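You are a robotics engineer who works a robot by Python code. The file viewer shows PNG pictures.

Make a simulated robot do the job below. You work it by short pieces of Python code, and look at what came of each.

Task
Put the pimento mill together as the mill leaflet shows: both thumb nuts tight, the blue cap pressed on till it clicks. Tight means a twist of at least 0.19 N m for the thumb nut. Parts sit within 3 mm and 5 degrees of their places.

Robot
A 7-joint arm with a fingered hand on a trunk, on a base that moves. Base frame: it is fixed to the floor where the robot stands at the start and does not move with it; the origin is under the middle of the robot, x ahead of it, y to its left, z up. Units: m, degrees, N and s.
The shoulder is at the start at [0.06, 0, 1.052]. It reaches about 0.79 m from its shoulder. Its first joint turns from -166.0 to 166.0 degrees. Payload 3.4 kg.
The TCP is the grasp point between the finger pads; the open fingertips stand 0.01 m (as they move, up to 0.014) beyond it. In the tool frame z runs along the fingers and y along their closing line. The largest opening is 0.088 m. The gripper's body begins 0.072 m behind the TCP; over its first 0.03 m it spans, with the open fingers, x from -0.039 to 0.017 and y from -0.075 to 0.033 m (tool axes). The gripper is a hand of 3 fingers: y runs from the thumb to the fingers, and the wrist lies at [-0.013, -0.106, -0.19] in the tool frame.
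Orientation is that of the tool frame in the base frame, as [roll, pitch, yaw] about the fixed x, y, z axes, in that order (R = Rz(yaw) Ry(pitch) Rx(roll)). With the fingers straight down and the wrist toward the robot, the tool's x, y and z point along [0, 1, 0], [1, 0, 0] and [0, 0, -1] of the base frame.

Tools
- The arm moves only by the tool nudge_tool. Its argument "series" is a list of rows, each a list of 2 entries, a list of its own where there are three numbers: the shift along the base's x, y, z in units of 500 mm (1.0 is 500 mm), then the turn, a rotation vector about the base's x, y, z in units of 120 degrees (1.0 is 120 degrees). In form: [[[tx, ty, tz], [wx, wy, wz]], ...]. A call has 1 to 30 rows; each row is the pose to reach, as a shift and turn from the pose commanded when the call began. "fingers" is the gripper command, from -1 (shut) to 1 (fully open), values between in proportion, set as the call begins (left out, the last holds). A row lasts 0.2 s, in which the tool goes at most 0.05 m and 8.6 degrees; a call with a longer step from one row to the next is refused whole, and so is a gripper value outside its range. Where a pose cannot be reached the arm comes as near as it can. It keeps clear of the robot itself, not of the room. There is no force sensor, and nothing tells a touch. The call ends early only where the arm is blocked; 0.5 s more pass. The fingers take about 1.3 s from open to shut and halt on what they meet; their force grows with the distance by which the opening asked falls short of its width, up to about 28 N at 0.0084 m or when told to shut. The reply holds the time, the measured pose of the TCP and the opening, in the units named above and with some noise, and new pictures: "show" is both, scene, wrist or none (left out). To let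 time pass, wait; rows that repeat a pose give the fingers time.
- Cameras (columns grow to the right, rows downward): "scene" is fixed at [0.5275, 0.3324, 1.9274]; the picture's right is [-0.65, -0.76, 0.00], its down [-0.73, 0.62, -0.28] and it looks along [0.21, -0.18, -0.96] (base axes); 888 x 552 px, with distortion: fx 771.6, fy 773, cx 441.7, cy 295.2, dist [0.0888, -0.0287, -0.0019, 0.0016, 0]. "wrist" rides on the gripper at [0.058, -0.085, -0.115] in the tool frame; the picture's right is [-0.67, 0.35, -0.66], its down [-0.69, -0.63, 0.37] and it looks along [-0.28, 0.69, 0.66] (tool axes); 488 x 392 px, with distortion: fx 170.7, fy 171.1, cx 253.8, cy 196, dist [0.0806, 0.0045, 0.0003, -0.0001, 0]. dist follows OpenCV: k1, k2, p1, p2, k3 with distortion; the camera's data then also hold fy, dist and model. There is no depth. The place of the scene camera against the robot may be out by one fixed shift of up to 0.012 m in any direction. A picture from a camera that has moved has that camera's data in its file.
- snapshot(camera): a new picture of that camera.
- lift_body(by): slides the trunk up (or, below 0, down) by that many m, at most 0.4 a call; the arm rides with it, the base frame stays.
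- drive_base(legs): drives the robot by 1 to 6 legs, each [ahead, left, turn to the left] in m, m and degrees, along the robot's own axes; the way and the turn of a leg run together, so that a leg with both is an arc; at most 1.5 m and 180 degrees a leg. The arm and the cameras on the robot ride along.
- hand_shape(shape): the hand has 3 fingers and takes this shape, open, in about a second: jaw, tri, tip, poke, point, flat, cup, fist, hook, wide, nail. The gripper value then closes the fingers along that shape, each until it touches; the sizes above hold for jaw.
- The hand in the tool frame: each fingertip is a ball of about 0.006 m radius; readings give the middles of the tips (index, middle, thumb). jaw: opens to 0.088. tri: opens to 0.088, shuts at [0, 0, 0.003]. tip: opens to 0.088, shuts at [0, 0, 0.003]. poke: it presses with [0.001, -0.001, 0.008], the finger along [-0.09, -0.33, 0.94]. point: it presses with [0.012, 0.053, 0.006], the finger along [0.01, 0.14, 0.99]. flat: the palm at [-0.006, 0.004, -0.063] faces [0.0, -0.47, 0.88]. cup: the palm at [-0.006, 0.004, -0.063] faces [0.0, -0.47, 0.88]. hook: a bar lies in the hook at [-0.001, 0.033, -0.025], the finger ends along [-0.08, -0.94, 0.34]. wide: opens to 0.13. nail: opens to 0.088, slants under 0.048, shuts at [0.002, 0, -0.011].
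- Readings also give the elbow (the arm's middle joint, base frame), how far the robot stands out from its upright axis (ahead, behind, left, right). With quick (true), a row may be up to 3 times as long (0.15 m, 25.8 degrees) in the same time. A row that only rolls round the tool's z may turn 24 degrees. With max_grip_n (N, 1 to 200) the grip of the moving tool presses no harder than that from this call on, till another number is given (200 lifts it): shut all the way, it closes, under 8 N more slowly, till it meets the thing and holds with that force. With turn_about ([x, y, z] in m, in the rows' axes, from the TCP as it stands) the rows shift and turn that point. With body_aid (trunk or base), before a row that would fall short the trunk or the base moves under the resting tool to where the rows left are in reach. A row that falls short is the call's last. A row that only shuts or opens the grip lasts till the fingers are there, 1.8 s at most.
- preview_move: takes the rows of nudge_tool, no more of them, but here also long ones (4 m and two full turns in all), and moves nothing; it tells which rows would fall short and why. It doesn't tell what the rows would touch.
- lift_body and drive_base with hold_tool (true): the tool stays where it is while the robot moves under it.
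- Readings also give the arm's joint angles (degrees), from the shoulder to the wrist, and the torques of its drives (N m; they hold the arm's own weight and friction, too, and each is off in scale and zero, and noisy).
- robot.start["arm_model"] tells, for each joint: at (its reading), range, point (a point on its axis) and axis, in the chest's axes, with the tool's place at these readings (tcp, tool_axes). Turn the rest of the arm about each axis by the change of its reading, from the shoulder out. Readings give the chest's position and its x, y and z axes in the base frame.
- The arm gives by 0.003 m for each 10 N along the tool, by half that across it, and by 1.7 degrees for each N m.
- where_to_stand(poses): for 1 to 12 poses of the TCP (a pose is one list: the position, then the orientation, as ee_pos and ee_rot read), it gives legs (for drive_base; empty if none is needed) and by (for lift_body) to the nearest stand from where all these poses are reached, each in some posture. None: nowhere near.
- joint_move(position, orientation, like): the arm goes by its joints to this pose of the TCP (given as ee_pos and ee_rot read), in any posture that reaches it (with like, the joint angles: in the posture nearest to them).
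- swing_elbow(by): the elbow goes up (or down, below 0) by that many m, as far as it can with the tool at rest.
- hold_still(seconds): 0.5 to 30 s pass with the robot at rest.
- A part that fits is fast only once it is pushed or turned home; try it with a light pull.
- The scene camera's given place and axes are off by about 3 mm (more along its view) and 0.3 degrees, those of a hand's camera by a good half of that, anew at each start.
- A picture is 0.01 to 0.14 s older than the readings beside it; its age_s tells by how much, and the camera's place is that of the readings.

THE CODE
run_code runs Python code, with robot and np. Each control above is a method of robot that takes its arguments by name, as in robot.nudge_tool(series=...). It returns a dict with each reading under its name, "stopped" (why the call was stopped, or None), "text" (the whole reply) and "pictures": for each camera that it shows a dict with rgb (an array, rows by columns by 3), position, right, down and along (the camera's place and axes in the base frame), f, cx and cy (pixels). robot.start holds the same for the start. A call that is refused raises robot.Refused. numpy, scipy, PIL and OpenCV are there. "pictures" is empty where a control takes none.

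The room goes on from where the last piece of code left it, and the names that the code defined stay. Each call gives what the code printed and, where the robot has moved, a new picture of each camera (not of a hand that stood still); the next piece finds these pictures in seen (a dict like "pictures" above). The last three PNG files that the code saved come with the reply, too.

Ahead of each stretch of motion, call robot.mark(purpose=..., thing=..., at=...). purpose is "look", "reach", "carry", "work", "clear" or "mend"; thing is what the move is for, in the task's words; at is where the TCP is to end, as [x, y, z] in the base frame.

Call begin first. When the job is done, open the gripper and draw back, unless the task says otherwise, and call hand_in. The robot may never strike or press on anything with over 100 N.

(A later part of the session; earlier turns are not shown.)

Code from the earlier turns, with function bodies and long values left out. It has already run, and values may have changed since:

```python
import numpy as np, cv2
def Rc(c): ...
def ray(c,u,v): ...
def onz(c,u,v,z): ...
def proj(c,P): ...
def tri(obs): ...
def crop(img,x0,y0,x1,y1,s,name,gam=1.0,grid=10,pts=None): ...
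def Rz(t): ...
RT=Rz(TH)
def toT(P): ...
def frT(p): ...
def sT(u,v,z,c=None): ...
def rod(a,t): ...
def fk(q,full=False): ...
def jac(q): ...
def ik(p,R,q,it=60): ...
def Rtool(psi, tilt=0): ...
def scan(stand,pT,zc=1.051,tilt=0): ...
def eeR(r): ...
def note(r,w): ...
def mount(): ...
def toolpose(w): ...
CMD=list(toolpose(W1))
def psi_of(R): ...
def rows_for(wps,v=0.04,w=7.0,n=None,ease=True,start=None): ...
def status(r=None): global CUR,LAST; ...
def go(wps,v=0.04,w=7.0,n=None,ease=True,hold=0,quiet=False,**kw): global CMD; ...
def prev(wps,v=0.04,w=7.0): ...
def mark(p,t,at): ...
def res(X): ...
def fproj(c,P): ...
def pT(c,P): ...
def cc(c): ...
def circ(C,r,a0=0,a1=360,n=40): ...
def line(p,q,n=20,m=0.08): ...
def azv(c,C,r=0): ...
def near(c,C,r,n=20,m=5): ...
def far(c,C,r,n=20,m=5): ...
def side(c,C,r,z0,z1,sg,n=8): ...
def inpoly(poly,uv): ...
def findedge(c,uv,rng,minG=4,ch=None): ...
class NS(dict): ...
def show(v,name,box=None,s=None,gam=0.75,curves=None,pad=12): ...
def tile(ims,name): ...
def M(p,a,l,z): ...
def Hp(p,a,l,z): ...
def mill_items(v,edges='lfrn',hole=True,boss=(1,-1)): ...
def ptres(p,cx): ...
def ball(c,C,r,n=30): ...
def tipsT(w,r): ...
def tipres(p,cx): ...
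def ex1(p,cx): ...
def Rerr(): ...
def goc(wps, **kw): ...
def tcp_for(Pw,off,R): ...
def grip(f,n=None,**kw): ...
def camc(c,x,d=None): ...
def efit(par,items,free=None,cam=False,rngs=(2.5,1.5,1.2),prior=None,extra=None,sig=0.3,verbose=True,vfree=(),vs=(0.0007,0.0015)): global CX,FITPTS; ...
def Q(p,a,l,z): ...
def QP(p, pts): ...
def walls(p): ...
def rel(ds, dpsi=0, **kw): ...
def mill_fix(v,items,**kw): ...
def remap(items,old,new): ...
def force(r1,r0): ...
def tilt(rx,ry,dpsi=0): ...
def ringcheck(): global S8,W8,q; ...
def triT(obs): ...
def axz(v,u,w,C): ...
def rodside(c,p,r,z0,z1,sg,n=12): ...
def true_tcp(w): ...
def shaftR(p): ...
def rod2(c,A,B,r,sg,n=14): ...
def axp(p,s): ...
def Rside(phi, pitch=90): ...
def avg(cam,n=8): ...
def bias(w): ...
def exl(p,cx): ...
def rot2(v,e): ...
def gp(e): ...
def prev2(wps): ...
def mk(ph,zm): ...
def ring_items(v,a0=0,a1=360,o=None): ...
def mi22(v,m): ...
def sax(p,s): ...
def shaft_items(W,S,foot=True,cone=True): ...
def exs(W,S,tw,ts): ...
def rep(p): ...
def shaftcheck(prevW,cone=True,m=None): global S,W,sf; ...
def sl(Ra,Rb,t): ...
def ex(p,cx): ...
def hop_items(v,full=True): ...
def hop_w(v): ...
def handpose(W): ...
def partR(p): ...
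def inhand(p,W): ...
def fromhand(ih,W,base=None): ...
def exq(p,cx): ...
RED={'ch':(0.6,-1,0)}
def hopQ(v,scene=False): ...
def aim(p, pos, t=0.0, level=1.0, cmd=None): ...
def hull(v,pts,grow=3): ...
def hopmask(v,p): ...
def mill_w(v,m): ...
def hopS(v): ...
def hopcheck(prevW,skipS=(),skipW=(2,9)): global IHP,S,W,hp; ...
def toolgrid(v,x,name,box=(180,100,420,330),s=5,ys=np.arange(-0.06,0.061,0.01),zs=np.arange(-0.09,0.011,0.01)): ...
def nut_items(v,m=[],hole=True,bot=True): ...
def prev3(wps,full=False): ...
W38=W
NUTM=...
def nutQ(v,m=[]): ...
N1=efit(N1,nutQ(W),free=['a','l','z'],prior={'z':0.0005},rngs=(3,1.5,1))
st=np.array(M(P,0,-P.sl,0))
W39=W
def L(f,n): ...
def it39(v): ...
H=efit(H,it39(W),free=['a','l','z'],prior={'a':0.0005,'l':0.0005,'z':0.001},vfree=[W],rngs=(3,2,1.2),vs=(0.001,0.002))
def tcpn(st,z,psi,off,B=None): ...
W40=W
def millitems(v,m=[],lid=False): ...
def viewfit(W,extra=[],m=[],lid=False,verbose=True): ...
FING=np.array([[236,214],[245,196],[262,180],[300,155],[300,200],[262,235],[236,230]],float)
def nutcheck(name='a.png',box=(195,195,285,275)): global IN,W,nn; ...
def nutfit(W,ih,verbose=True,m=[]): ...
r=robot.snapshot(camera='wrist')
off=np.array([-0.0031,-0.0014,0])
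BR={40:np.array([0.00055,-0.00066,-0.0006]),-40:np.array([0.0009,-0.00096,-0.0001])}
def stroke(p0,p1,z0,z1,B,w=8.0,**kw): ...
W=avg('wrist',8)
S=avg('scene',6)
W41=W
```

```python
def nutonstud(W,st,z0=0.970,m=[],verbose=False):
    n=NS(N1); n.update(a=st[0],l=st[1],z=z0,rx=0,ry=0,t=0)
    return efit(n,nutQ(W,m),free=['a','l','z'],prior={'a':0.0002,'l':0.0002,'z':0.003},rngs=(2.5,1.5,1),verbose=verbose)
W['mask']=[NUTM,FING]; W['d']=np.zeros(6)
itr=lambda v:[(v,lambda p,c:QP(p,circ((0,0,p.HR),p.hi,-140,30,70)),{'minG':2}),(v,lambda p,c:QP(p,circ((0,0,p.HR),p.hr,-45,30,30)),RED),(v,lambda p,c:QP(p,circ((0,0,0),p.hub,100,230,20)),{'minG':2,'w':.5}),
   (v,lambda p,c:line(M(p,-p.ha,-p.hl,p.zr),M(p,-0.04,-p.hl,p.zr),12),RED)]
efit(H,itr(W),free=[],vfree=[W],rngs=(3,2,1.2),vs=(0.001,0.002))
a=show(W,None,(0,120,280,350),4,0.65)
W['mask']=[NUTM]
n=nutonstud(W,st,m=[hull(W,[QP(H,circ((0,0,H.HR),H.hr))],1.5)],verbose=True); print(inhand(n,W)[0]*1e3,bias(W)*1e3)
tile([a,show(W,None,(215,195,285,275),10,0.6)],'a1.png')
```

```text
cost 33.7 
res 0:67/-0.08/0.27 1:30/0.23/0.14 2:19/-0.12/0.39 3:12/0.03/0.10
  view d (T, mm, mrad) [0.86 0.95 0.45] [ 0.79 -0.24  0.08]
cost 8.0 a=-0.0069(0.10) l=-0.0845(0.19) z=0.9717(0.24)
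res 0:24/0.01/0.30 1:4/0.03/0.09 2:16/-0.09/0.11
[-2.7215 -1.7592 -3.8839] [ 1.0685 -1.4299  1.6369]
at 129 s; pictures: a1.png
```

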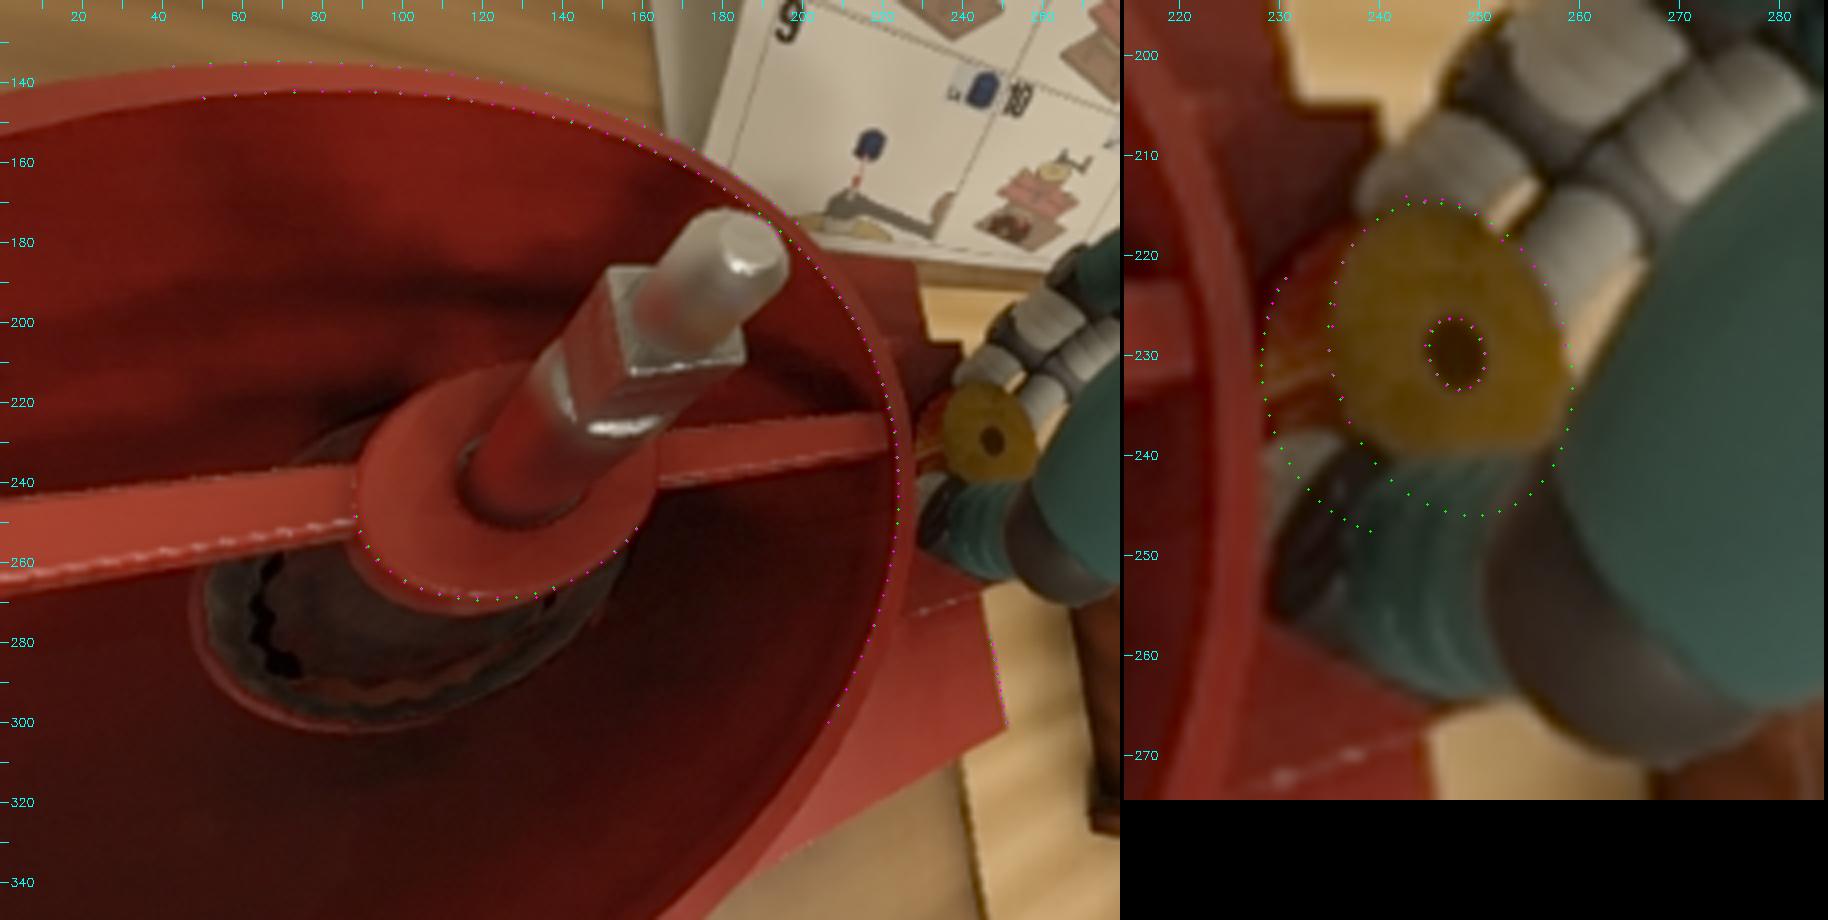

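```python
off=np.array([-0.0026,-0.0003,0])
def nutz(W,side_):
    W['mask']=[NUTM,FING]; W['d']=np.zeros(6)
    efit(H,itr(W),free=[],vfree=[W],rngs=(3,2,1.2),vs=(0.001,0.002),verbose=False)
    W['mask']=[NUTM]
    n=nutonstud(W,st,m=[hull(W,[QP(H,circ((0,0,H.HR),H.hr))],1.5)])
    print('  nut z %.4f'%n.z,np.round((np.array([n.a,n.l])-st[:2])*1e3,2),'in hand',np.round(inhand(n,W)[0]*1e3,2),'bias',np.round(bias(W)*1e3,2))
    return n
def cycle(pc,p0,p1,z,B,N=14,dz=-0.0003):
    grip(-0.17)
    stroke(pc,p0,z,z,B)
    ra=grip(-1,N)
    rb=stroke(p0,p1,z,z+dz,B)
    return ra,rb
ims=[];pc=-45;CY=[]
for k in range(2):
    CY.append(cycle(pc,37,-42,0.9678,BR)); pc=-42
    W=avg('wrist',8); n=nutz(W,-1); ims.append(show(W,None,(215,195,285,275),10,0.6))
tile(ims,'a2.png')
```

```text
t 130.2 stop None T [-0.0039 -0.0836  0.9659] psi -44.87 zax [ 0.0015  0.0048 -1.    ] err(mm) [ 0.85 -1.24 -0.33] open 0.0357
   q [-157.7, -44.2, -113.2, 93.8, 100.1, -79.6, -72.3] tau [-0.39, 10.18, 4.7, -4.11, -0.41, -0.05, 0.07] tips [[0.0046, 0.0227, 0.0029], [-0.0087, 0.025, 0.0024], [0.0007, -0.0257, 0.0024]] trunk [-0.529, 0.061]
t 133.3 stop None T [-0.0079 -0.0806  0.9693] psi 37.16 zax [ 0.0013  0.003  -1.    ] err(mm) [1.01 1.02 0.9 ] open 0.036
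   q [-126.1, -63.8, -88.7, 103.7, 106.6, -48.9, -164.5] tau [-0.04, 8.34, 6.8, -2.46, 0.1, 0.56, -0.04] tips [[0.0054, 0.0244, 0.0034], [-0.0087, 0.025, 0.0024], [0.0007, -0.0257, 0.0024]] trunk [-0.529, 0.061]
t 134.6 stop None T [-0.0083 -0.0815  0.968 ] psi 37.04 zax [ 0.0015  0.0014 -1.    ] err(mm) [ 0.61  0.11 -0.39] open 0.0216
   q [-126.2, -63.8, -88.8, 103.7, 106.4, -48.8, -164.3] tau [0.67, 9.13, 6.51, -3.47, -0.33, 0.29, -0.02] tips [[0.0058, 0.0163, 0.0034], [-0.0104, 0.0164, 0.0033], [0.0014, -0.017, 0.0021]] trunk [-0.529, 0.061]
t 137.5 stop None T [-0.0051 -0.0826  0.9666] psi -41.87 zax [-0.0006  0.0031 -1.    ] err(mm) [ 0.84 -0.74 -1.  ] open 0.0215
   q [-156.3, -43.5, -112.2, 95.1, 100.0, -77.8, -74.5] tau [0.07, 8.92, 3.62, -3.46, 0.05, -0.61, -0.01] tips [[0.0043, 0.015, 0.0036], [-0.0088, 0.0166, 0.0029], [0.0001, -0.0169, 0.0025]] trunk [-0.529, 0.061]
  nut z 0.9716 [ 0.01 -0.04] in hand [-3.52 -0.66 -3.72] bias [ 1.78 -0.54  0.3 ]
t 138.8 stop None T [-0.0057 -0.083   0.9662] psi -41.96 zax [-0.0004  0.0019 -1.    ] err(mm) [ 0.27 -1.2  -1.38] open 0.0362
   q [-156.3, -43.5, -112.3, 95.1, 99.9, -77.9, -74.4] tau [-0.06, 9.65, 4.57, -4.34, -0.37, 0.0, 0.05] tips [[0.005, 0.0238, 0.0028], [-0.0091, 0.024, 0.0025], [-0.0001, -0.023, 0.0025]] trunk [-0.529, 0.061]
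t 141.8 stop None T [-0.0091 -0.0817  0.9691] psi 36.98 zax [ 0.0023 -0.0015 -1.    ] err(mm) [-0.14 -0.14  0.77] open 0.0363
   q [-126.2, -62.7, -89.5, 103.9, 107.2, -48.0, -164.3] tau [-0.34, 8.32, 6.89, -3.01, -0.01, 0.47, -0.02] tips [[0.005, 0.0238, 0.0028], [-0.0091, 0.024, 0.0025], [-0.0001, -0.023, 0.0025]] trunk [-0.529, 0.061]
t 143.4 stop None T [-0.0089 -0.0813  0.9689] psi 36.97 zax [ 0.002  -0.0014 -1.    ] err(mm) [-0.    0.24  0.54] open 0.0219
   q [-126.3, -62.7, -89.5, 103.9, 107.1, -48.0, -164.2] tau [-0.03, 8.86, 7.04, -2.99, -0.03, 0.37, 0.05] tips [[0.0052, 0.0157, 0.0042], [-0.0101, 0.0152, 0.0028], [0.0009, -0.0179, 0.002]] trunk [-0.529, 0.061]
t 146.5 stop None T [-0.006  -0.0842  0.9688] psi -41.80 zax [ 0.001  0.004 -1.   ] err(mm) [ 0.03 -2.37  1.15] open 0.0207
   q [-156.4, -42.5, -113.1, 95.5, 100.7, -76.7, -74.5] tau [0.14, 9.07, 3.8, -3.77, -0.1, -0.4, -0.01] tips [[0.006, 0.0158, 0.0022], [-0.0101, 0.0152, 0.0028], [0.0009, -0.0179, 0.002]] trunk [-0.529, 0.061]
  nut z 0.9714 [-0.02 -0.03] in hand [-2.66 -0.14 -3.62] bias [ 0.79 -0.82  0.24]
at 146 s; pictures: scene, wrist, a2.png
```

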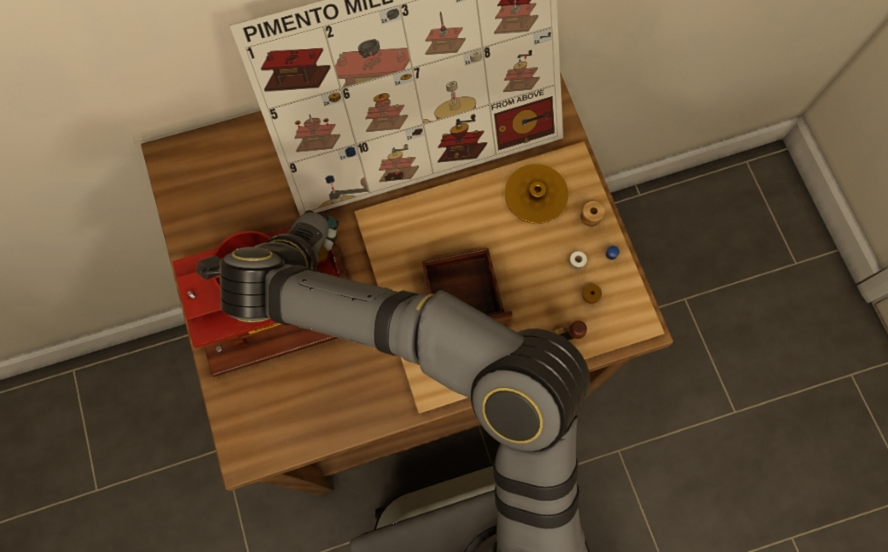

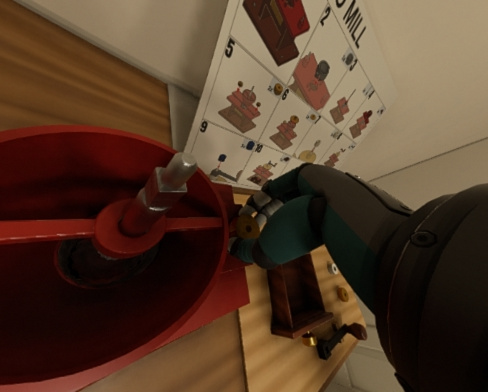

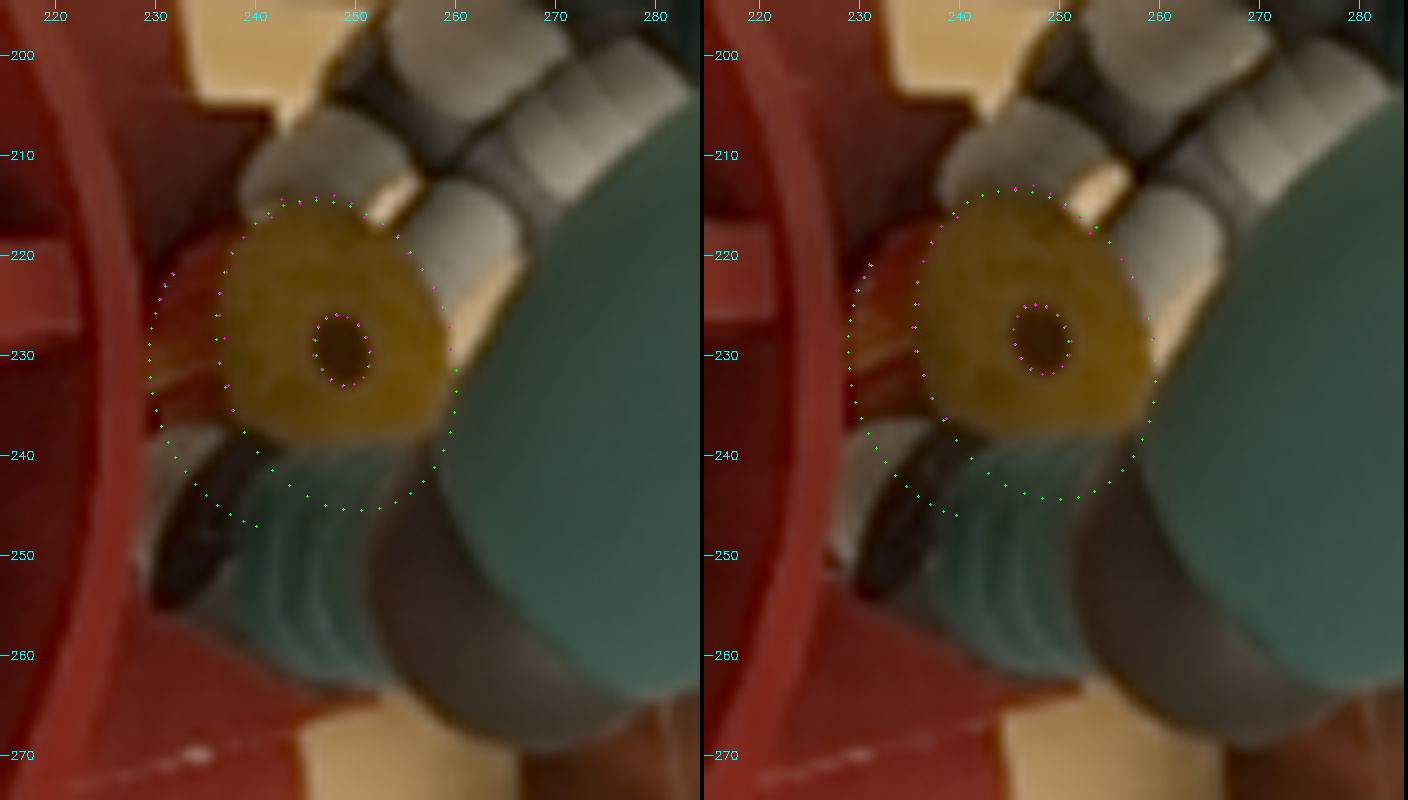

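```python
def rect(v,n,N=120,rr=0.0135,yaw=None):
    g=np.linspace(-rr,rr,N); X,Y=np.meshgrid(g,-g)
    pts=np.c_[n.a+Y.ravel(),n.l-X.ravel(),np.full(N*N,n.z)]
    uv=pT(cc(v),pts).astype(np.float32).reshape(N,N,2)
    im=cv2.remap(v['rgb'].astype(np.float32),uv[...,0],uv[...,1],cv2.INTER_CUBIC)
    m=(np.hypot(X,Y)<0.0115)&(np.hypot(X,Y)>0.005)&~inpoly(NUTM+[0,-2.5],uv.reshape(-1,2)).reshape(N,N)
    g_=im[...,:2].sum(2); A=np.c_[np.ones(m.sum()),X[m],Y[m]]; co=np.linalg.lstsq(A,g_[m],rcond=None)[0]
    d=(g_-(co[0]+co[1]*X+co[2]*Y))/co[0]; d[~m]=0
    return d,m
def vis(d): return cv2.resize(np.clip(128+d*2500,0,255).astype(np.uint8),None,fx=3,fy=3)[...,None].repeat(3,2)
W43=W; W=avg('wrist',24); n=nutz(W,-1); W43=W
R_=[]
for v in(W38,W39,W40,W41,W43):
    v['mask']=[NUTM]
    q=fromhand((np.array([-0.003,-0.0014,-0.002]),np.diag([1,-1,-1.])),v,N1); q.update(t=0,rx=0,ry=0)
    q=efit(q,nutQ(v),free=['a','l','z'],prior={'a':0.003,'l':0.003,'z':0.001},rngs=(3,1.5,1),verbose=False)
    R_.append(rect(v,q))
tile([vis(d) for d,m in R_],'a3.png'); print(W['rgb'].dtype)
```

```text
nut z 0.9714 [-0.02 -0.03] in hand [-2.65 -0.14 -3.61] bias [ 0.79 -0.81  0.24]
float64
at 146 s; pictures: a3.png
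```

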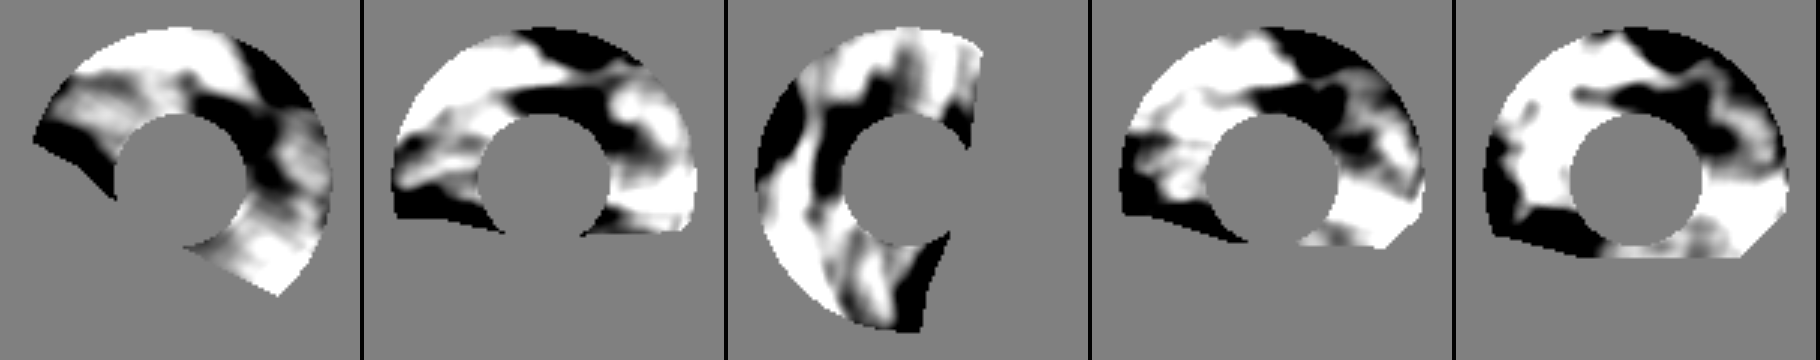

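```python
def status2(r): pass
_status=status
def quietcycle(pc,p0,p1,z,B,N=14,dz=-0.0003):
    import io,contextlib
    with contextlib.redirect_stdout(io.StringIO()) as f:
        r0=grip(-0.17); r1=stroke(pc,p0,z,z,B); r2=grip(-1,N); r3=stroke(p0,p1,z,z+dz,B)
    t=f.getvalue()
    if 'short' in t or any(r['stopped'] for r in(r0,r1,r2,r3)): print(t)
    print('t',r3['time_s'],'psi',[round(float(x.split()[0]),1) for x in t.split(' psi ')[1:]],'open',r3['opening'],'\n  tips',r2['fingertips'],'->',r3['fingertips'],'\n  tau free',r0['joint torques'],'end',r3['joint torques'])
    return r0,r1,r2,r3
for k in range(2):
    CY.append(quietcycle(-42,37,-42,0.9675,BR))
    W=avg('wrist',12); n=nutz(W,-1)
```

```text
t 154.9 psi [-41.8, 36.9, 36.9, -42.0] open 0.0196 
  tips [[0.0059, 0.0157, 0.0028], [-0.0092, 0.0162, 0.0038], [0.0006, -0.0167, 0.0021]] -> [[0.004, 0.0153, 0.0026], [-0.0095, 0.0157, 0.0023], [0.0006, -0.0167, 0.0021]] 
  tau free [-0.36, 9.11, 4.46, -4.49, -0.38, -0.04, 0.04] end [0.81, 8.93, 2.91, -3.82, -0.17, -1.05, -0.06]
  nut z 0.9711 [-0.15 -0.11] in hand [-4.08 -0.48 -3.31] bias [ 1.88 -0.08  0.45]
t 163.3 psi [-42.0, 36.9, 36.9, -41.9] open 0.02 
  tips [[0.0049, 0.0146, 0.0033], [-0.0089, 0.0168, 0.0027], [0.0014, -0.0176, 0.0016]] -> [[0.0049, 0.0146, 0.0033], [-0.0091, 0.0159, 0.0032], [0.0002, -0.0173, 0.0015]] 
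  tau free [-0.02, 9.56, 4.69, -4.23, -0.39, -0.04, 0.01] end [-0.15, 8.58, 3.56, -3.82, 0.07, -0.56, -0.01]
  nut z 0.9709 [-0.03 -0.03] in hand [-3.57 -0.5  -3.32] bias [ 1.65 -0.39  0.3 ]
at 163 s; pictures: scene, wrist
```

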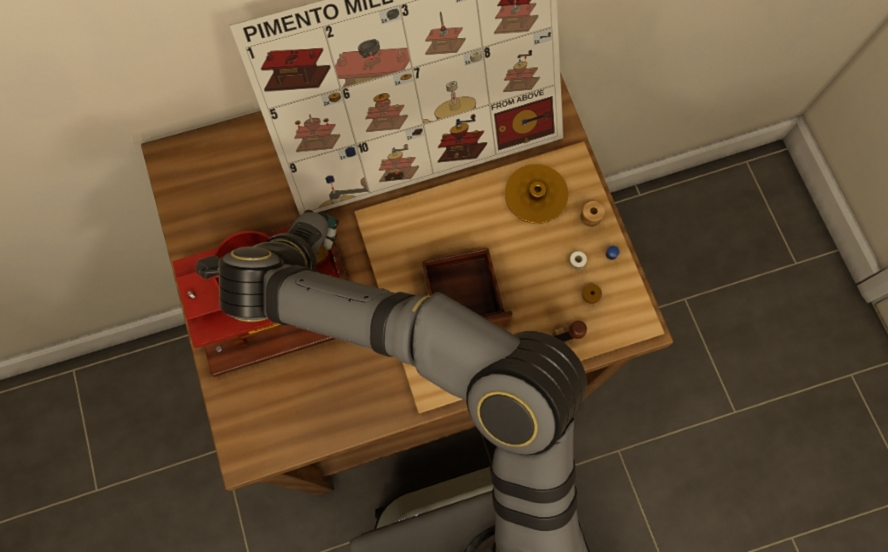

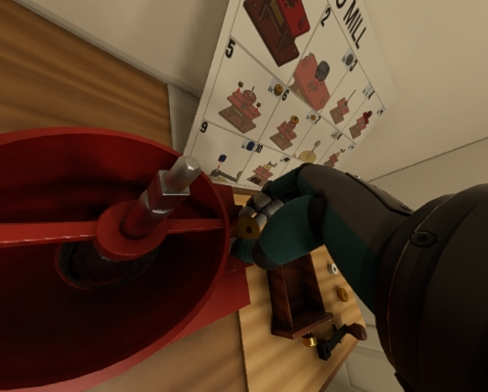

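```python
BR[-40]=np.array([0.0016,-0.0005,0.0])
zs=[n.z]
for k in range(4):
    CY.append(quietcycle(-42,37,-42,0.9672-0.0002*k,BR))
    W=avg('wrist',12); n=nutz(W,-1); zs.append(n.z)
    print('   step mm %.2f'%((zs[-2]-zs[-1])*1e3))
    if zs[-2]-zs[-1]<0.00011: break
show(W,'a4.png',(215,195,285,275),10,0.6)
```

```text
t 172.2 psi [-42.0, 36.9, 36.9, -42.0] open 0.0205 
  tips [[0.0045, 0.0159, 0.0038], [-0.009, 0.0172, 0.0035], [0.0005, -0.0172, 0.0024]] -> [[0.0059, 0.0146, 0.0031], [-0.0087, 0.0162, 0.0024], [0.0012, -0.0164, 0.002]] 
  tau free [-0.12, 9.56, 4.42, -4.31, -0.36, 0.0, 0.07] end [0.79, 8.77, 3.27, -3.75, -0.23, -1.07, -0.05]
  nut z 0.9707 [-0.1  -0.07] in hand [-3.96 -0.55 -3.54] bias [2.61 0.29 0.28]
   step mm 0.21
t 180.9 psi [-42.0, 37.1, 37.1, -42.0] open 0.0193 
  tips [[0.0049, 0.0152, 0.0026], [-0.0095, 0.0164, 0.0045], [0.0011, -0.0167, 0.0019]] -> [[0.0049, 0.0152, 0.0026], [-0.0086, 0.016, 0.0039], [-0.0002, -0.0173, 0.0023]] 
  tau free [-0.22, 9.72, 4.87, -4.28, -0.38, 0.0, 0.03] end [0.25, 8.79, 3.23, -3.38, 0.1, -1.09, -0.11]
  nut z 0.9705 [ 0.02 -0.04] in hand [-3.26 -0.38 -3.79] bias [ 2.13 -0.11  0.05]
   step mm 0.16
t 189.5 psi [-41.8, 37.1, 37.2, -41.8] open 0.0222 
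  tips [[0.0048, 0.0168, 0.0033], [-0.0096, 0.0162, 0.0031], [0.0001, -0.0171, 0.0025]] -> [[0.0048, 0.0168, 0.0033], [-0.0097, 0.0157, 0.003], [0.0017, -0.0172, 0.002]] 
  tau free [-0.14, 9.45, 4.42, -4.26, -0.37, 0.0, 0.01] end [-0.02, 8.71, 3.73, -3.8, -0.15, -0.45, 0.05]
  nut z 0.9702 [0.06 0.  ] in hand [-1.97  0.04 -3.61] bias [ 0.98 -0.72  0.11]
   step mm 0.33
t 197.9 psi [-41.9, 37.0, 36.9, -41.8] open 0.0199 
  tips [[0.0055, 0.0155, 0.0035], [-0.0088, 0.0158, 0.0041], [0.0006, -0.0157, 0.0028]] -> [[0.0055, 0.0155, 0.0035], [-0.0088, 0.0158, 0.0041], [0.0006, -0.0157, 0.0028]] 
  tau free [-0.37, 9.44, 4.44, -4.45, -0.38, -0.04, 0.05] end [-0.19, 8.66, 3.71, -3.59, -0.08, -0.51, 0.01]
  nut z 0.9702 [0.11 0.02] in hand [-2.87  0.06 -3.51] bias [ 1.62 -0.03  0.36]
   step mm 0.05
at 198 s; pictures: scene, wrist, a4.png
```

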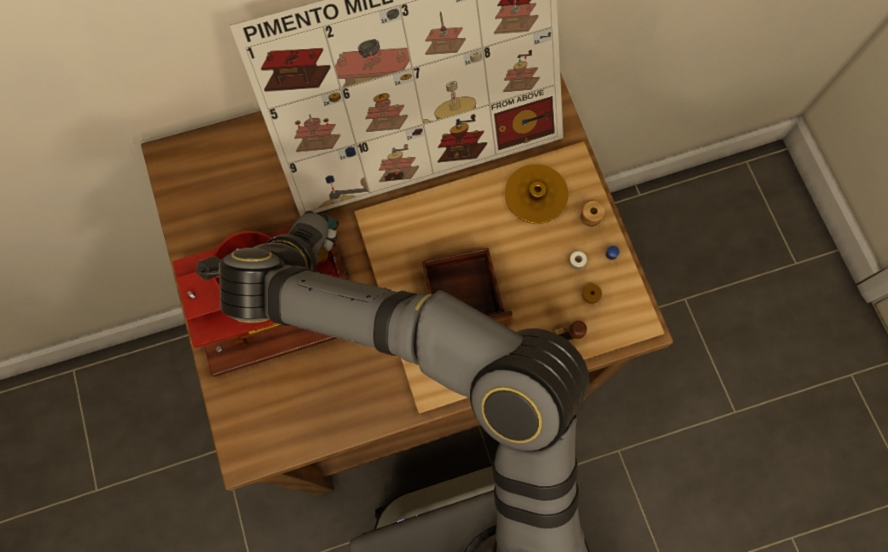

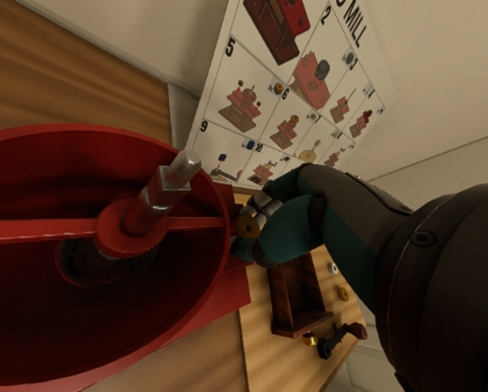

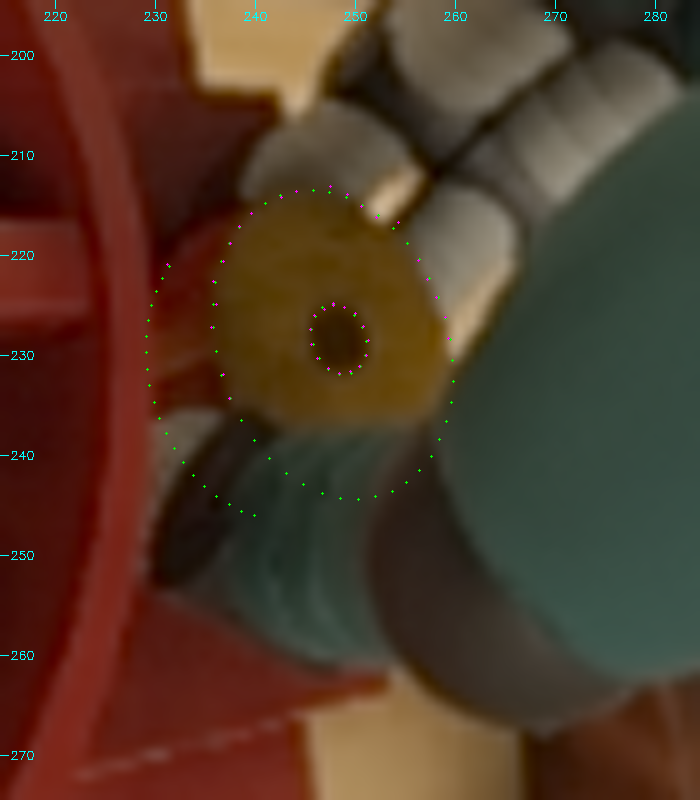

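```python
BR[-40]=np.array([0.0016,-0.0003,0.0])
def twist(r2,r3):
    a=np.array(r2['fingertips']);b=np.array(r3['fingertips']); d=(b-a)*1e3
    return round(float((d[0,0]+d[1,0])/2-d[2,0]),2)
VW=[W]
for k in range(2):
    CY.append(quietcycle(-42,37,-42,0.9666-0.0002*k,BR,N=16)); 
    W=avg('wrist',12); n=nutz(W,-1); zs.append(n.z); VW.append(W)
    print('   step mm %.2f'%((zs[-2]-zs[-1])*1e3),'twist',twist(*CY[-1][2:]))
    if abs(twist(*CY[-1][2:]))>3: break
tile([crop(v,215,185,295,275,7,None,0.6) for v in VW],'a5.png')
```

```text
t 207.1 psi [-41.9, 37.1, 37.1, -42.0] open 0.0199 
  tips [[0.0052, 0.0159, 0.0028], [-0.0094, 0.0172, 0.0034], [-0.0001, -0.0156, 0.0014]] -> [[0.0052, 0.0159, 0.0028], [-0.0089, 0.0158, 0.0029], [-0.0001, -0.0156, 0.0014]] 
  tau free [-0.15, 9.59, 4.74, -4.13, -0.4, -0.01, 0.04] end [1.19, 9.14, 2.88, -4.01, -0.32, -1.08, -0.07]
  nut z 0.9698 [0.02 0.02] in hand [-3.11  0.01 -3.18] bias [1.74 0.32 0.36]
   step mm 0.35 twist 0.25
t 215.6 psi [-41.9, 37.1, 37.1, -41.8] open 0.0204 
  tips [[0.0049, 0.0161, 0.0029], [-0.01, 0.0168, 0.0035], [0.0008, -0.0171, 0.0017]] -> [[0.0049, 0.0148, 0.0032], [-0.0091, 0.016, 0.0029], [0.0008, -0.0171, 0.0017]] 
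  tau free [-0.33, 9.36, 4.51, -4.17, -0.39, -0.02, 0.01] end [1.45, 10.21, 2.11, -3.96, -0.24, -1.43, -0.09]
  nut z 0.9696 [-0.12 -0.06] in hand [-4.14 -0.21 -3.29] bias [2.44 0.86 0.22]
   step mm 0.22 twist 0.45
at 216 s; pictures: scene, wrist, a5.png
```

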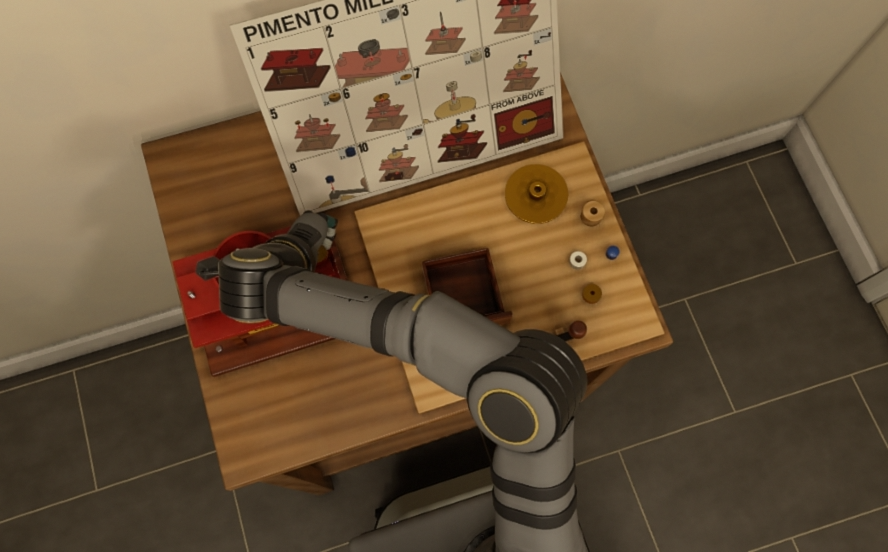

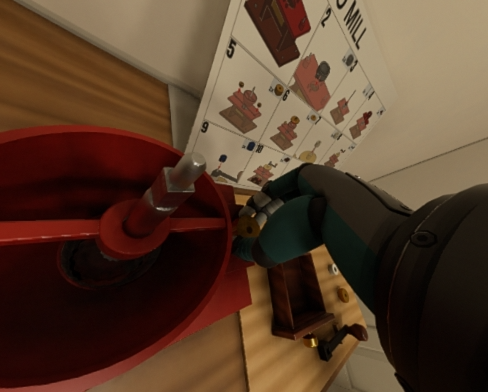

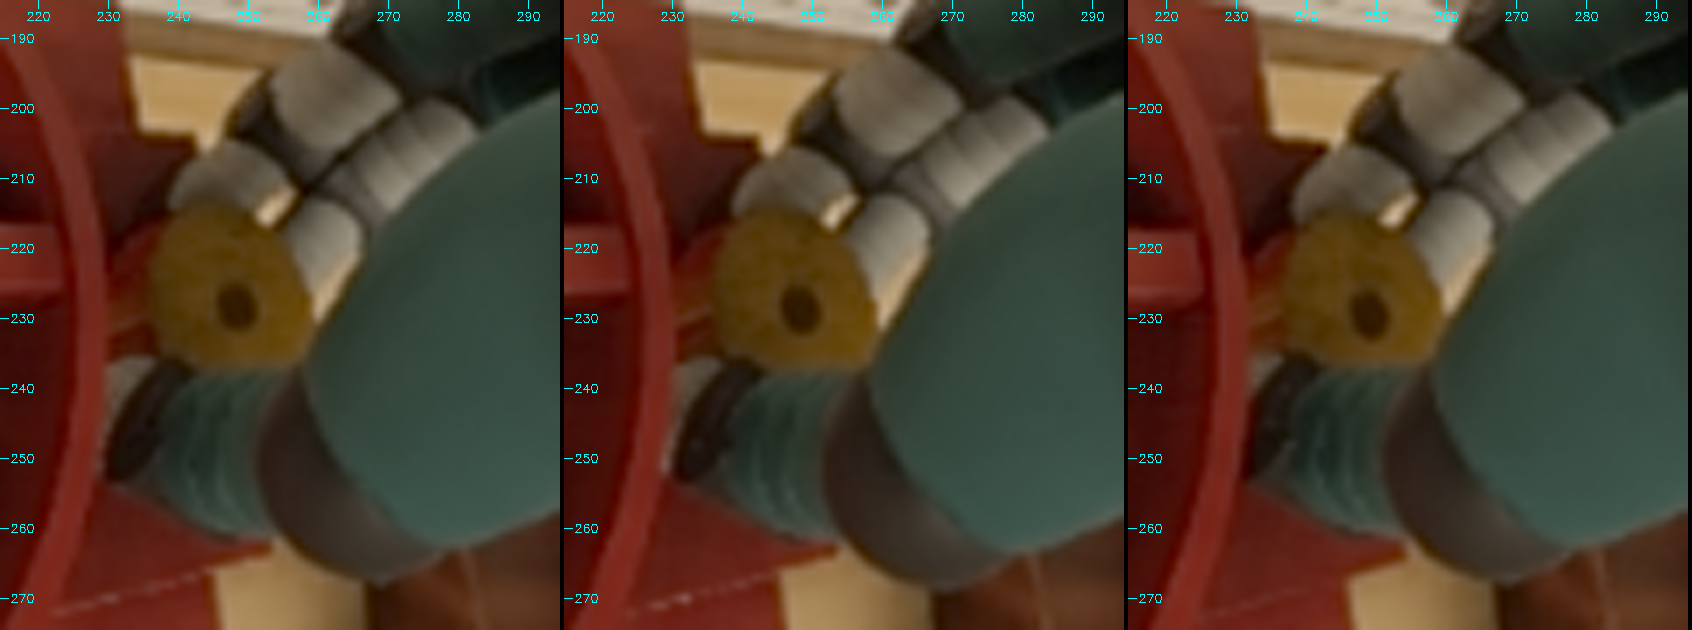

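```python
def wrench(r1,r0):
    p,R,J=jac(np.array(r1['joint angles'])); dt=np.array(r1['joint torques'])-np.array(r0['joint torques'])
    C=np.array(r1['chest axes']).T; sg=np.array([0.25,0.3,0.25,0.2,0.05,0.05,0.03])
    A=J.T/sg[:,None]; pr=np.diag([1/30,1/30,1/30,1/0.15,1/0.15,1/0.5])
    x=np.linalg.lstsq(np.vstack([A,pr]),np.r_[-dt/sg,np.zeros(6)],rcond=None)[0]; cov=np.linalg.inv(A.T@A+pr.T@pr)
    return (C@x[:3])@RT,(C@x[3:])@RT,np.sqrt(np.diag(cov))
for i in range(2,len(CY)):
    r0=CY[i+1][0] if i+1<len(CY) else CY[i][0]
    F,Mm,sd=wrench(CY[i][3],r0); F2,M2,_=wrench(CY[i][2],CY[i][1])
    print(i,'end F',np.round(F,1),'M',np.round(Mm,2),'| start F',np.round(F2,1),'| free pos',np.round(toT(r0['ee_pos'])*1e3,1),'q',r0['joint angles'][:3],'startpos',np.round(toT(CY[i][1]['ee_pos'])*1e3,1))
print(sd); print(tcpn(st,0.967,-42,off)*1e3,tcpn(st,0.967,37,off)*1e3)
```

```text
2 end F [2.  2.9 1. ] M [ 0.16 -0.08  0.18] | start F [ 0.   0.9 -0.5] | free pos [ -5.7 -82.3 969.1] q [-157.0, -42.2, -113.8] startpos [ -9.3 -83.5 969.6]
3 end F [1.8 1.  1.1] M [ 0.1  -0.14  0.13] | start F [ 0.9  1.4 -0. ] | free pos [ -6.3 -82.9 968. ] q [-157.7, -41.4, -115.1] startpos [-10.6 -82.  969. ]
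4 end F [2.1 3.1 1.2] M [ 0.21 -0.02  0.17] | start F [ 2.8  3.8 -2.9] | free pos [ -6.1 -82.6 967.2] q [-156.5, -42.7, -113.2] startpos [ -9.6 -82.4 968.5]
5 end F [3.9 2.4 0.4] M [ 0.18 -0.04  0.16] | start F [1.  2.2 0.2] | free pos [ -6.5 -83.4 967.5] q [-157.0, -42.1, -114.0] startpos [ -8.6 -81.8 967.6]
6 end F [1.3 1.  1.5] M [0.08 0.03 0.1 ] | start F [-0.1 -0.2  0.3] | free pos [ -6.5 -82.2 967.6] q [-156.6, -42.2, -113.6] startpos [ -8.6 -82.7 967.2]
7 end F [1.3 0.8 1.7] M [ 0.16 -0.06  0.16] | start F [0.6 0.3 0.2] | free pos [ -8.3 -82.9 967.6] q [-156.6, -42.6, -113.2] startpos [ -7.9 -84.2 968. ]
8 end F [ 1.9  3.9 -0. ] M [ 0.05 -0.07  0.1 ] | start F [-1.8  0.7 -0.6] | free pos [ -6.6 -82.3 967.9] q [-156.6, -42.3, -113.5] startpos [ -8.4 -81.8 967.9]
9 end F [ 3.4  5.2 -1.2] M [-0.01 -0.07  0.11] | start F [-1.1  0.9  0.2] | free pos [ -6.6 -82.3 967.9] q [-156.6, -42.3, -113.5] startpos [ -9.6 -82.9 967.2]
[0.6755 0.5333 0.5818 0.1139 0.1197 0.082 ]
[ -5.0865 -82.7795 967.    ] [ -8.3743 -82.2539 967.    ]
at 216 s; pictures: none, as the robot has not moved
```

```python
BR[-40]=np.array([0.0006,-0.0010,0.0]); BR[40]=np.array([0.0002,-0.0008,-0.0003])
VW=[W]
for k in range(2):
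    CY.append(quietcycle(-42,37,-42,0.9664-0.0002*k,BR,N=16)); 
    W=avg('wrist',12); n=nutz(W,-1); zs.append(n.z); VW.append(W)
    F,Mm,sd=wrench(CY[-1][3],CY[-1][0])
    print('   step mm %.2f'%((zs[-2]-zs[-1])*1e3),'twist',twist(*CY[-1][2:]),np.round(F,1),np.round(Mm,2))
    if abs(twist(*CY[-1][2:]))>3 or Mm[2]>0.3: break
tile([crop(v,215,185,295,275,7,None,0.6) for v in VW],'a6.png')
```

```text
t 224.5 psi [-41.8, 36.9, 36.8, -41.9] open 0.0199 
  tips [[0.0049, 0.0146, 0.0035], [-0.0092, 0.016, 0.0026], [0.0004, -0.0174, 0.002]] -> [[0.0061, 0.0138, 0.003], [-0.0092, 0.016, 0.0026], [-0.0001, -0.0172, 0.0024]] 
  tau free [-0.16, 9.61, 4.38, -4.36, -0.38, -0.04, 0.03] end [-0.06, 9.23, 3.67, -4.24, -0.5, 0.04, 0.14]
  nut z 0.9695 [0.12 0.04] in hand [-3.27 -0.77 -3.01] bias [ 1.52 -0.75  0.37]
   step mm 0.14 twist 1.1 [-1.4 -0.   1.9] [0.08 0.08 0.11]
t 233.0 psi [-42.0, 36.9, 36.7, -41.8] open 0.0194 
  tips [[0.0046, 0.015, 0.0032], [-0.0099, 0.0159, 0.0029], [0.0006, -0.0171, 0.0022]] -> [[0.0059, 0.0148, 0.0025], [-0.0091, 0.0172, 0.0034], [0.0019, -0.0181, 0.0019]] 
  tau free [0.03, 9.46, 4.35, -4.49, -0.39, -0.06, 0.0] end [1.11, 8.89, 2.48, -4.19, -0.26, -1.08, -0.09]
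  nut z 0.9691 [0.04 0.04] in hand [-3.83 -0.86 -3.07] bias [ 1.88 -0.4   0.18]
   step mm 0.34 twist -0.25 [1.7 3.3 0.8] [ 0.13 -0.09  0.14]
at 233 s; pictures: scene, wrist, a6.png
```

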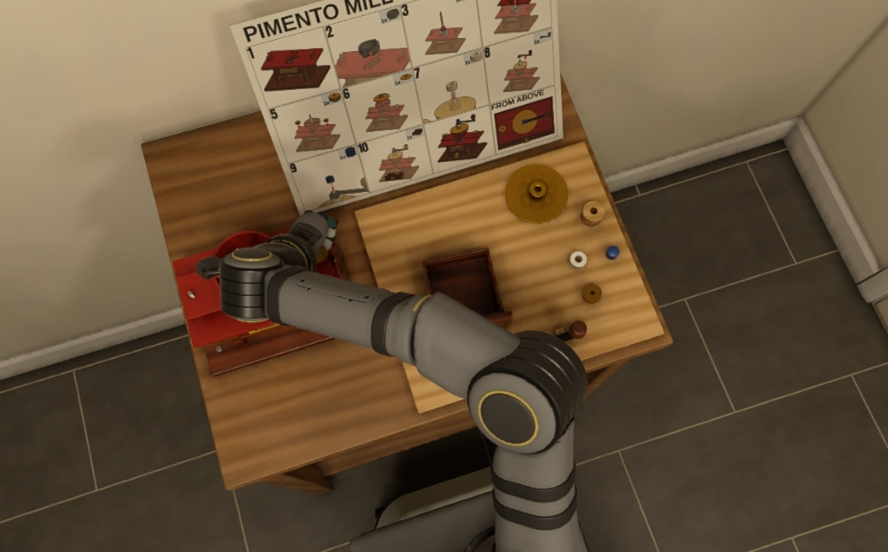

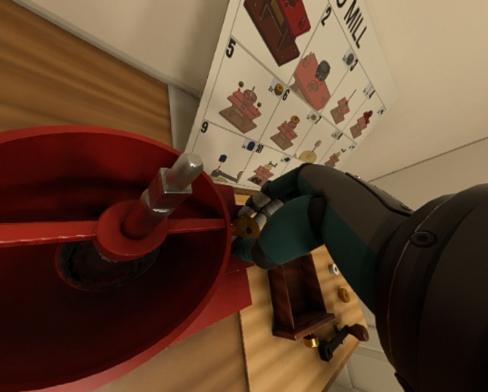

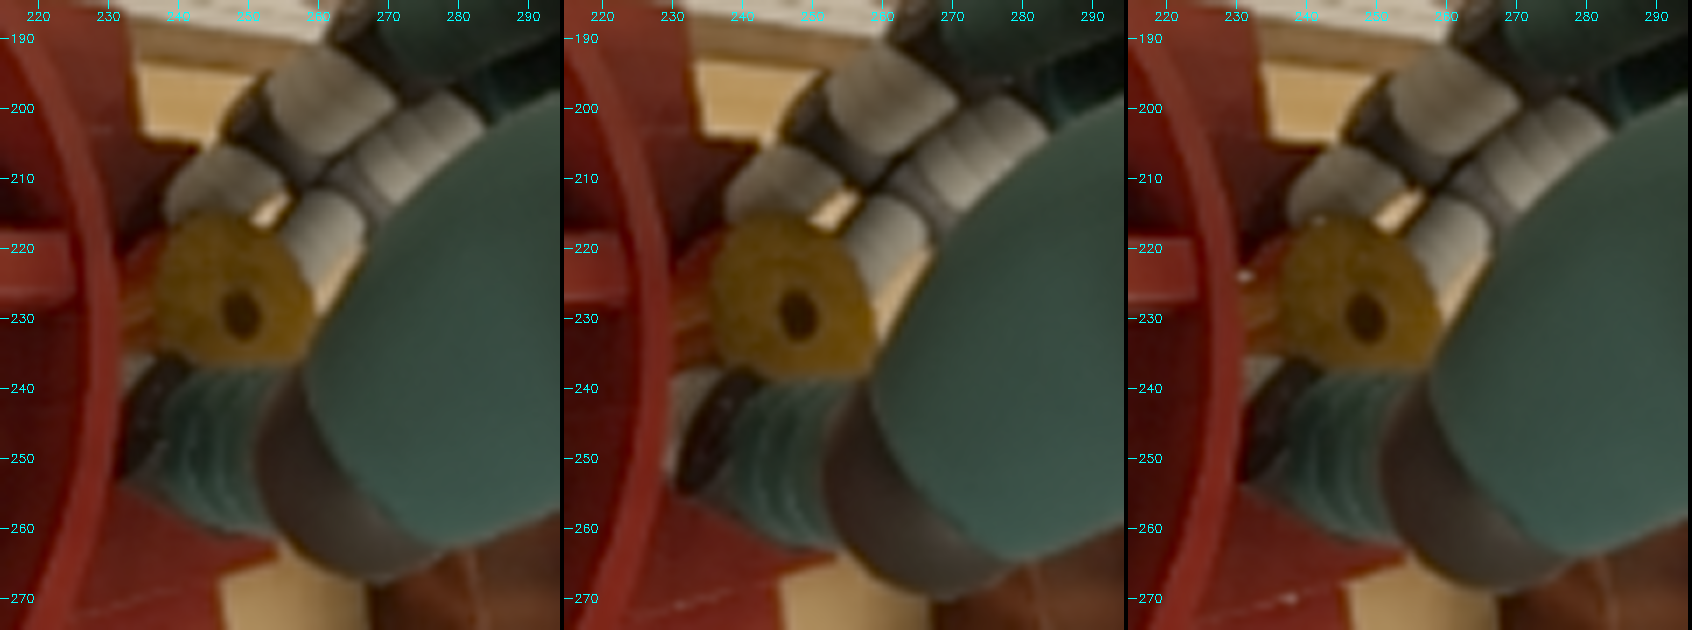

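```python
VW=[W]
for k in range(3):
    CY.append(quietcycle(-42,37,-42,0.9660-0.0002*k,BR,N=16)); 
    W=avg('wrist',12); n=nutz(W,-1); zs.append(n.z); VW.append(W)
    F,Mm,sd=wrench(CY[-1][3],CY[-1][0])
    print('   step mm %.2f'%((zs[-2]-zs[-1])*1e3),'twist',twist(*CY[-1][2:]),np.round(F,1),np.round(Mm,2))
    if abs(twist(*CY[-1][2:]))>2.5 or Mm[2]>0.27 or zs[-3]-zs[-1]<0.00025: break
tile([crop(v,215,185,295,275,6,None,0.6) for v in VW],'a7.png')
```

```text
t 241.4 psi [-41.8, 37.0, 36.9, -41.7] open 0.0198 
  tips [[0.0055, 0.0158, 0.0037], [-0.0096, 0.0173, 0.0032], [0.0, -0.0167, 0.0013]] -> [[0.0048, 0.0156, 0.0028], [-0.0096, 0.0159, 0.0032], [0.0009, -0.0173, 0.0009]] 
  tau free [-0.42, 10.37, 4.62, -4.55, -0.34, -0.08, -0.03] end [0.29, 8.8, 3.26, -4.62, -0.43, -0.33, 0.1]
  nut z 0.9689 [0.05 0.03] in hand [-3.14 -0.6  -3.07] bias [ 1.22 -0.73  0.16]
   step mm 0.19 twist -1.25 [-2.1  1.   3.1] [ 0.16 -0.05  0.25]
t 250.4 psi [-41.8, 37.0, 36.9, -41.9] open 0.0177 
  tips [[0.0059, 0.0149, 0.0033], [-0.0087, 0.0148, 0.003], [-0.0001, -0.0174, 0.0021]] -> [[0.0043, 0.0148, 0.0038], [-0.0096, 0.0144, 0.0031], [0.0013, -0.017, 0.0024]] 
  tau free [-0.13, 9.79, 4.56, -4.36, -0.4, -0.06, 0.01] end [-0.36, 8.92, 5.18, -3.59, -0.17, 0.12, 0.06]
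  nut z 0.9687 [ 0.1  -0.02] in hand [-2.88 -0.65 -2.83] bias [ 1.14 -1.02  0.36]
   step mm 0.25 twist -2.65 [ 0.7 -1.   1.6] [0.01 0.12 0.02]
at 250 s; pictures: scene, wrist, a7.png
```

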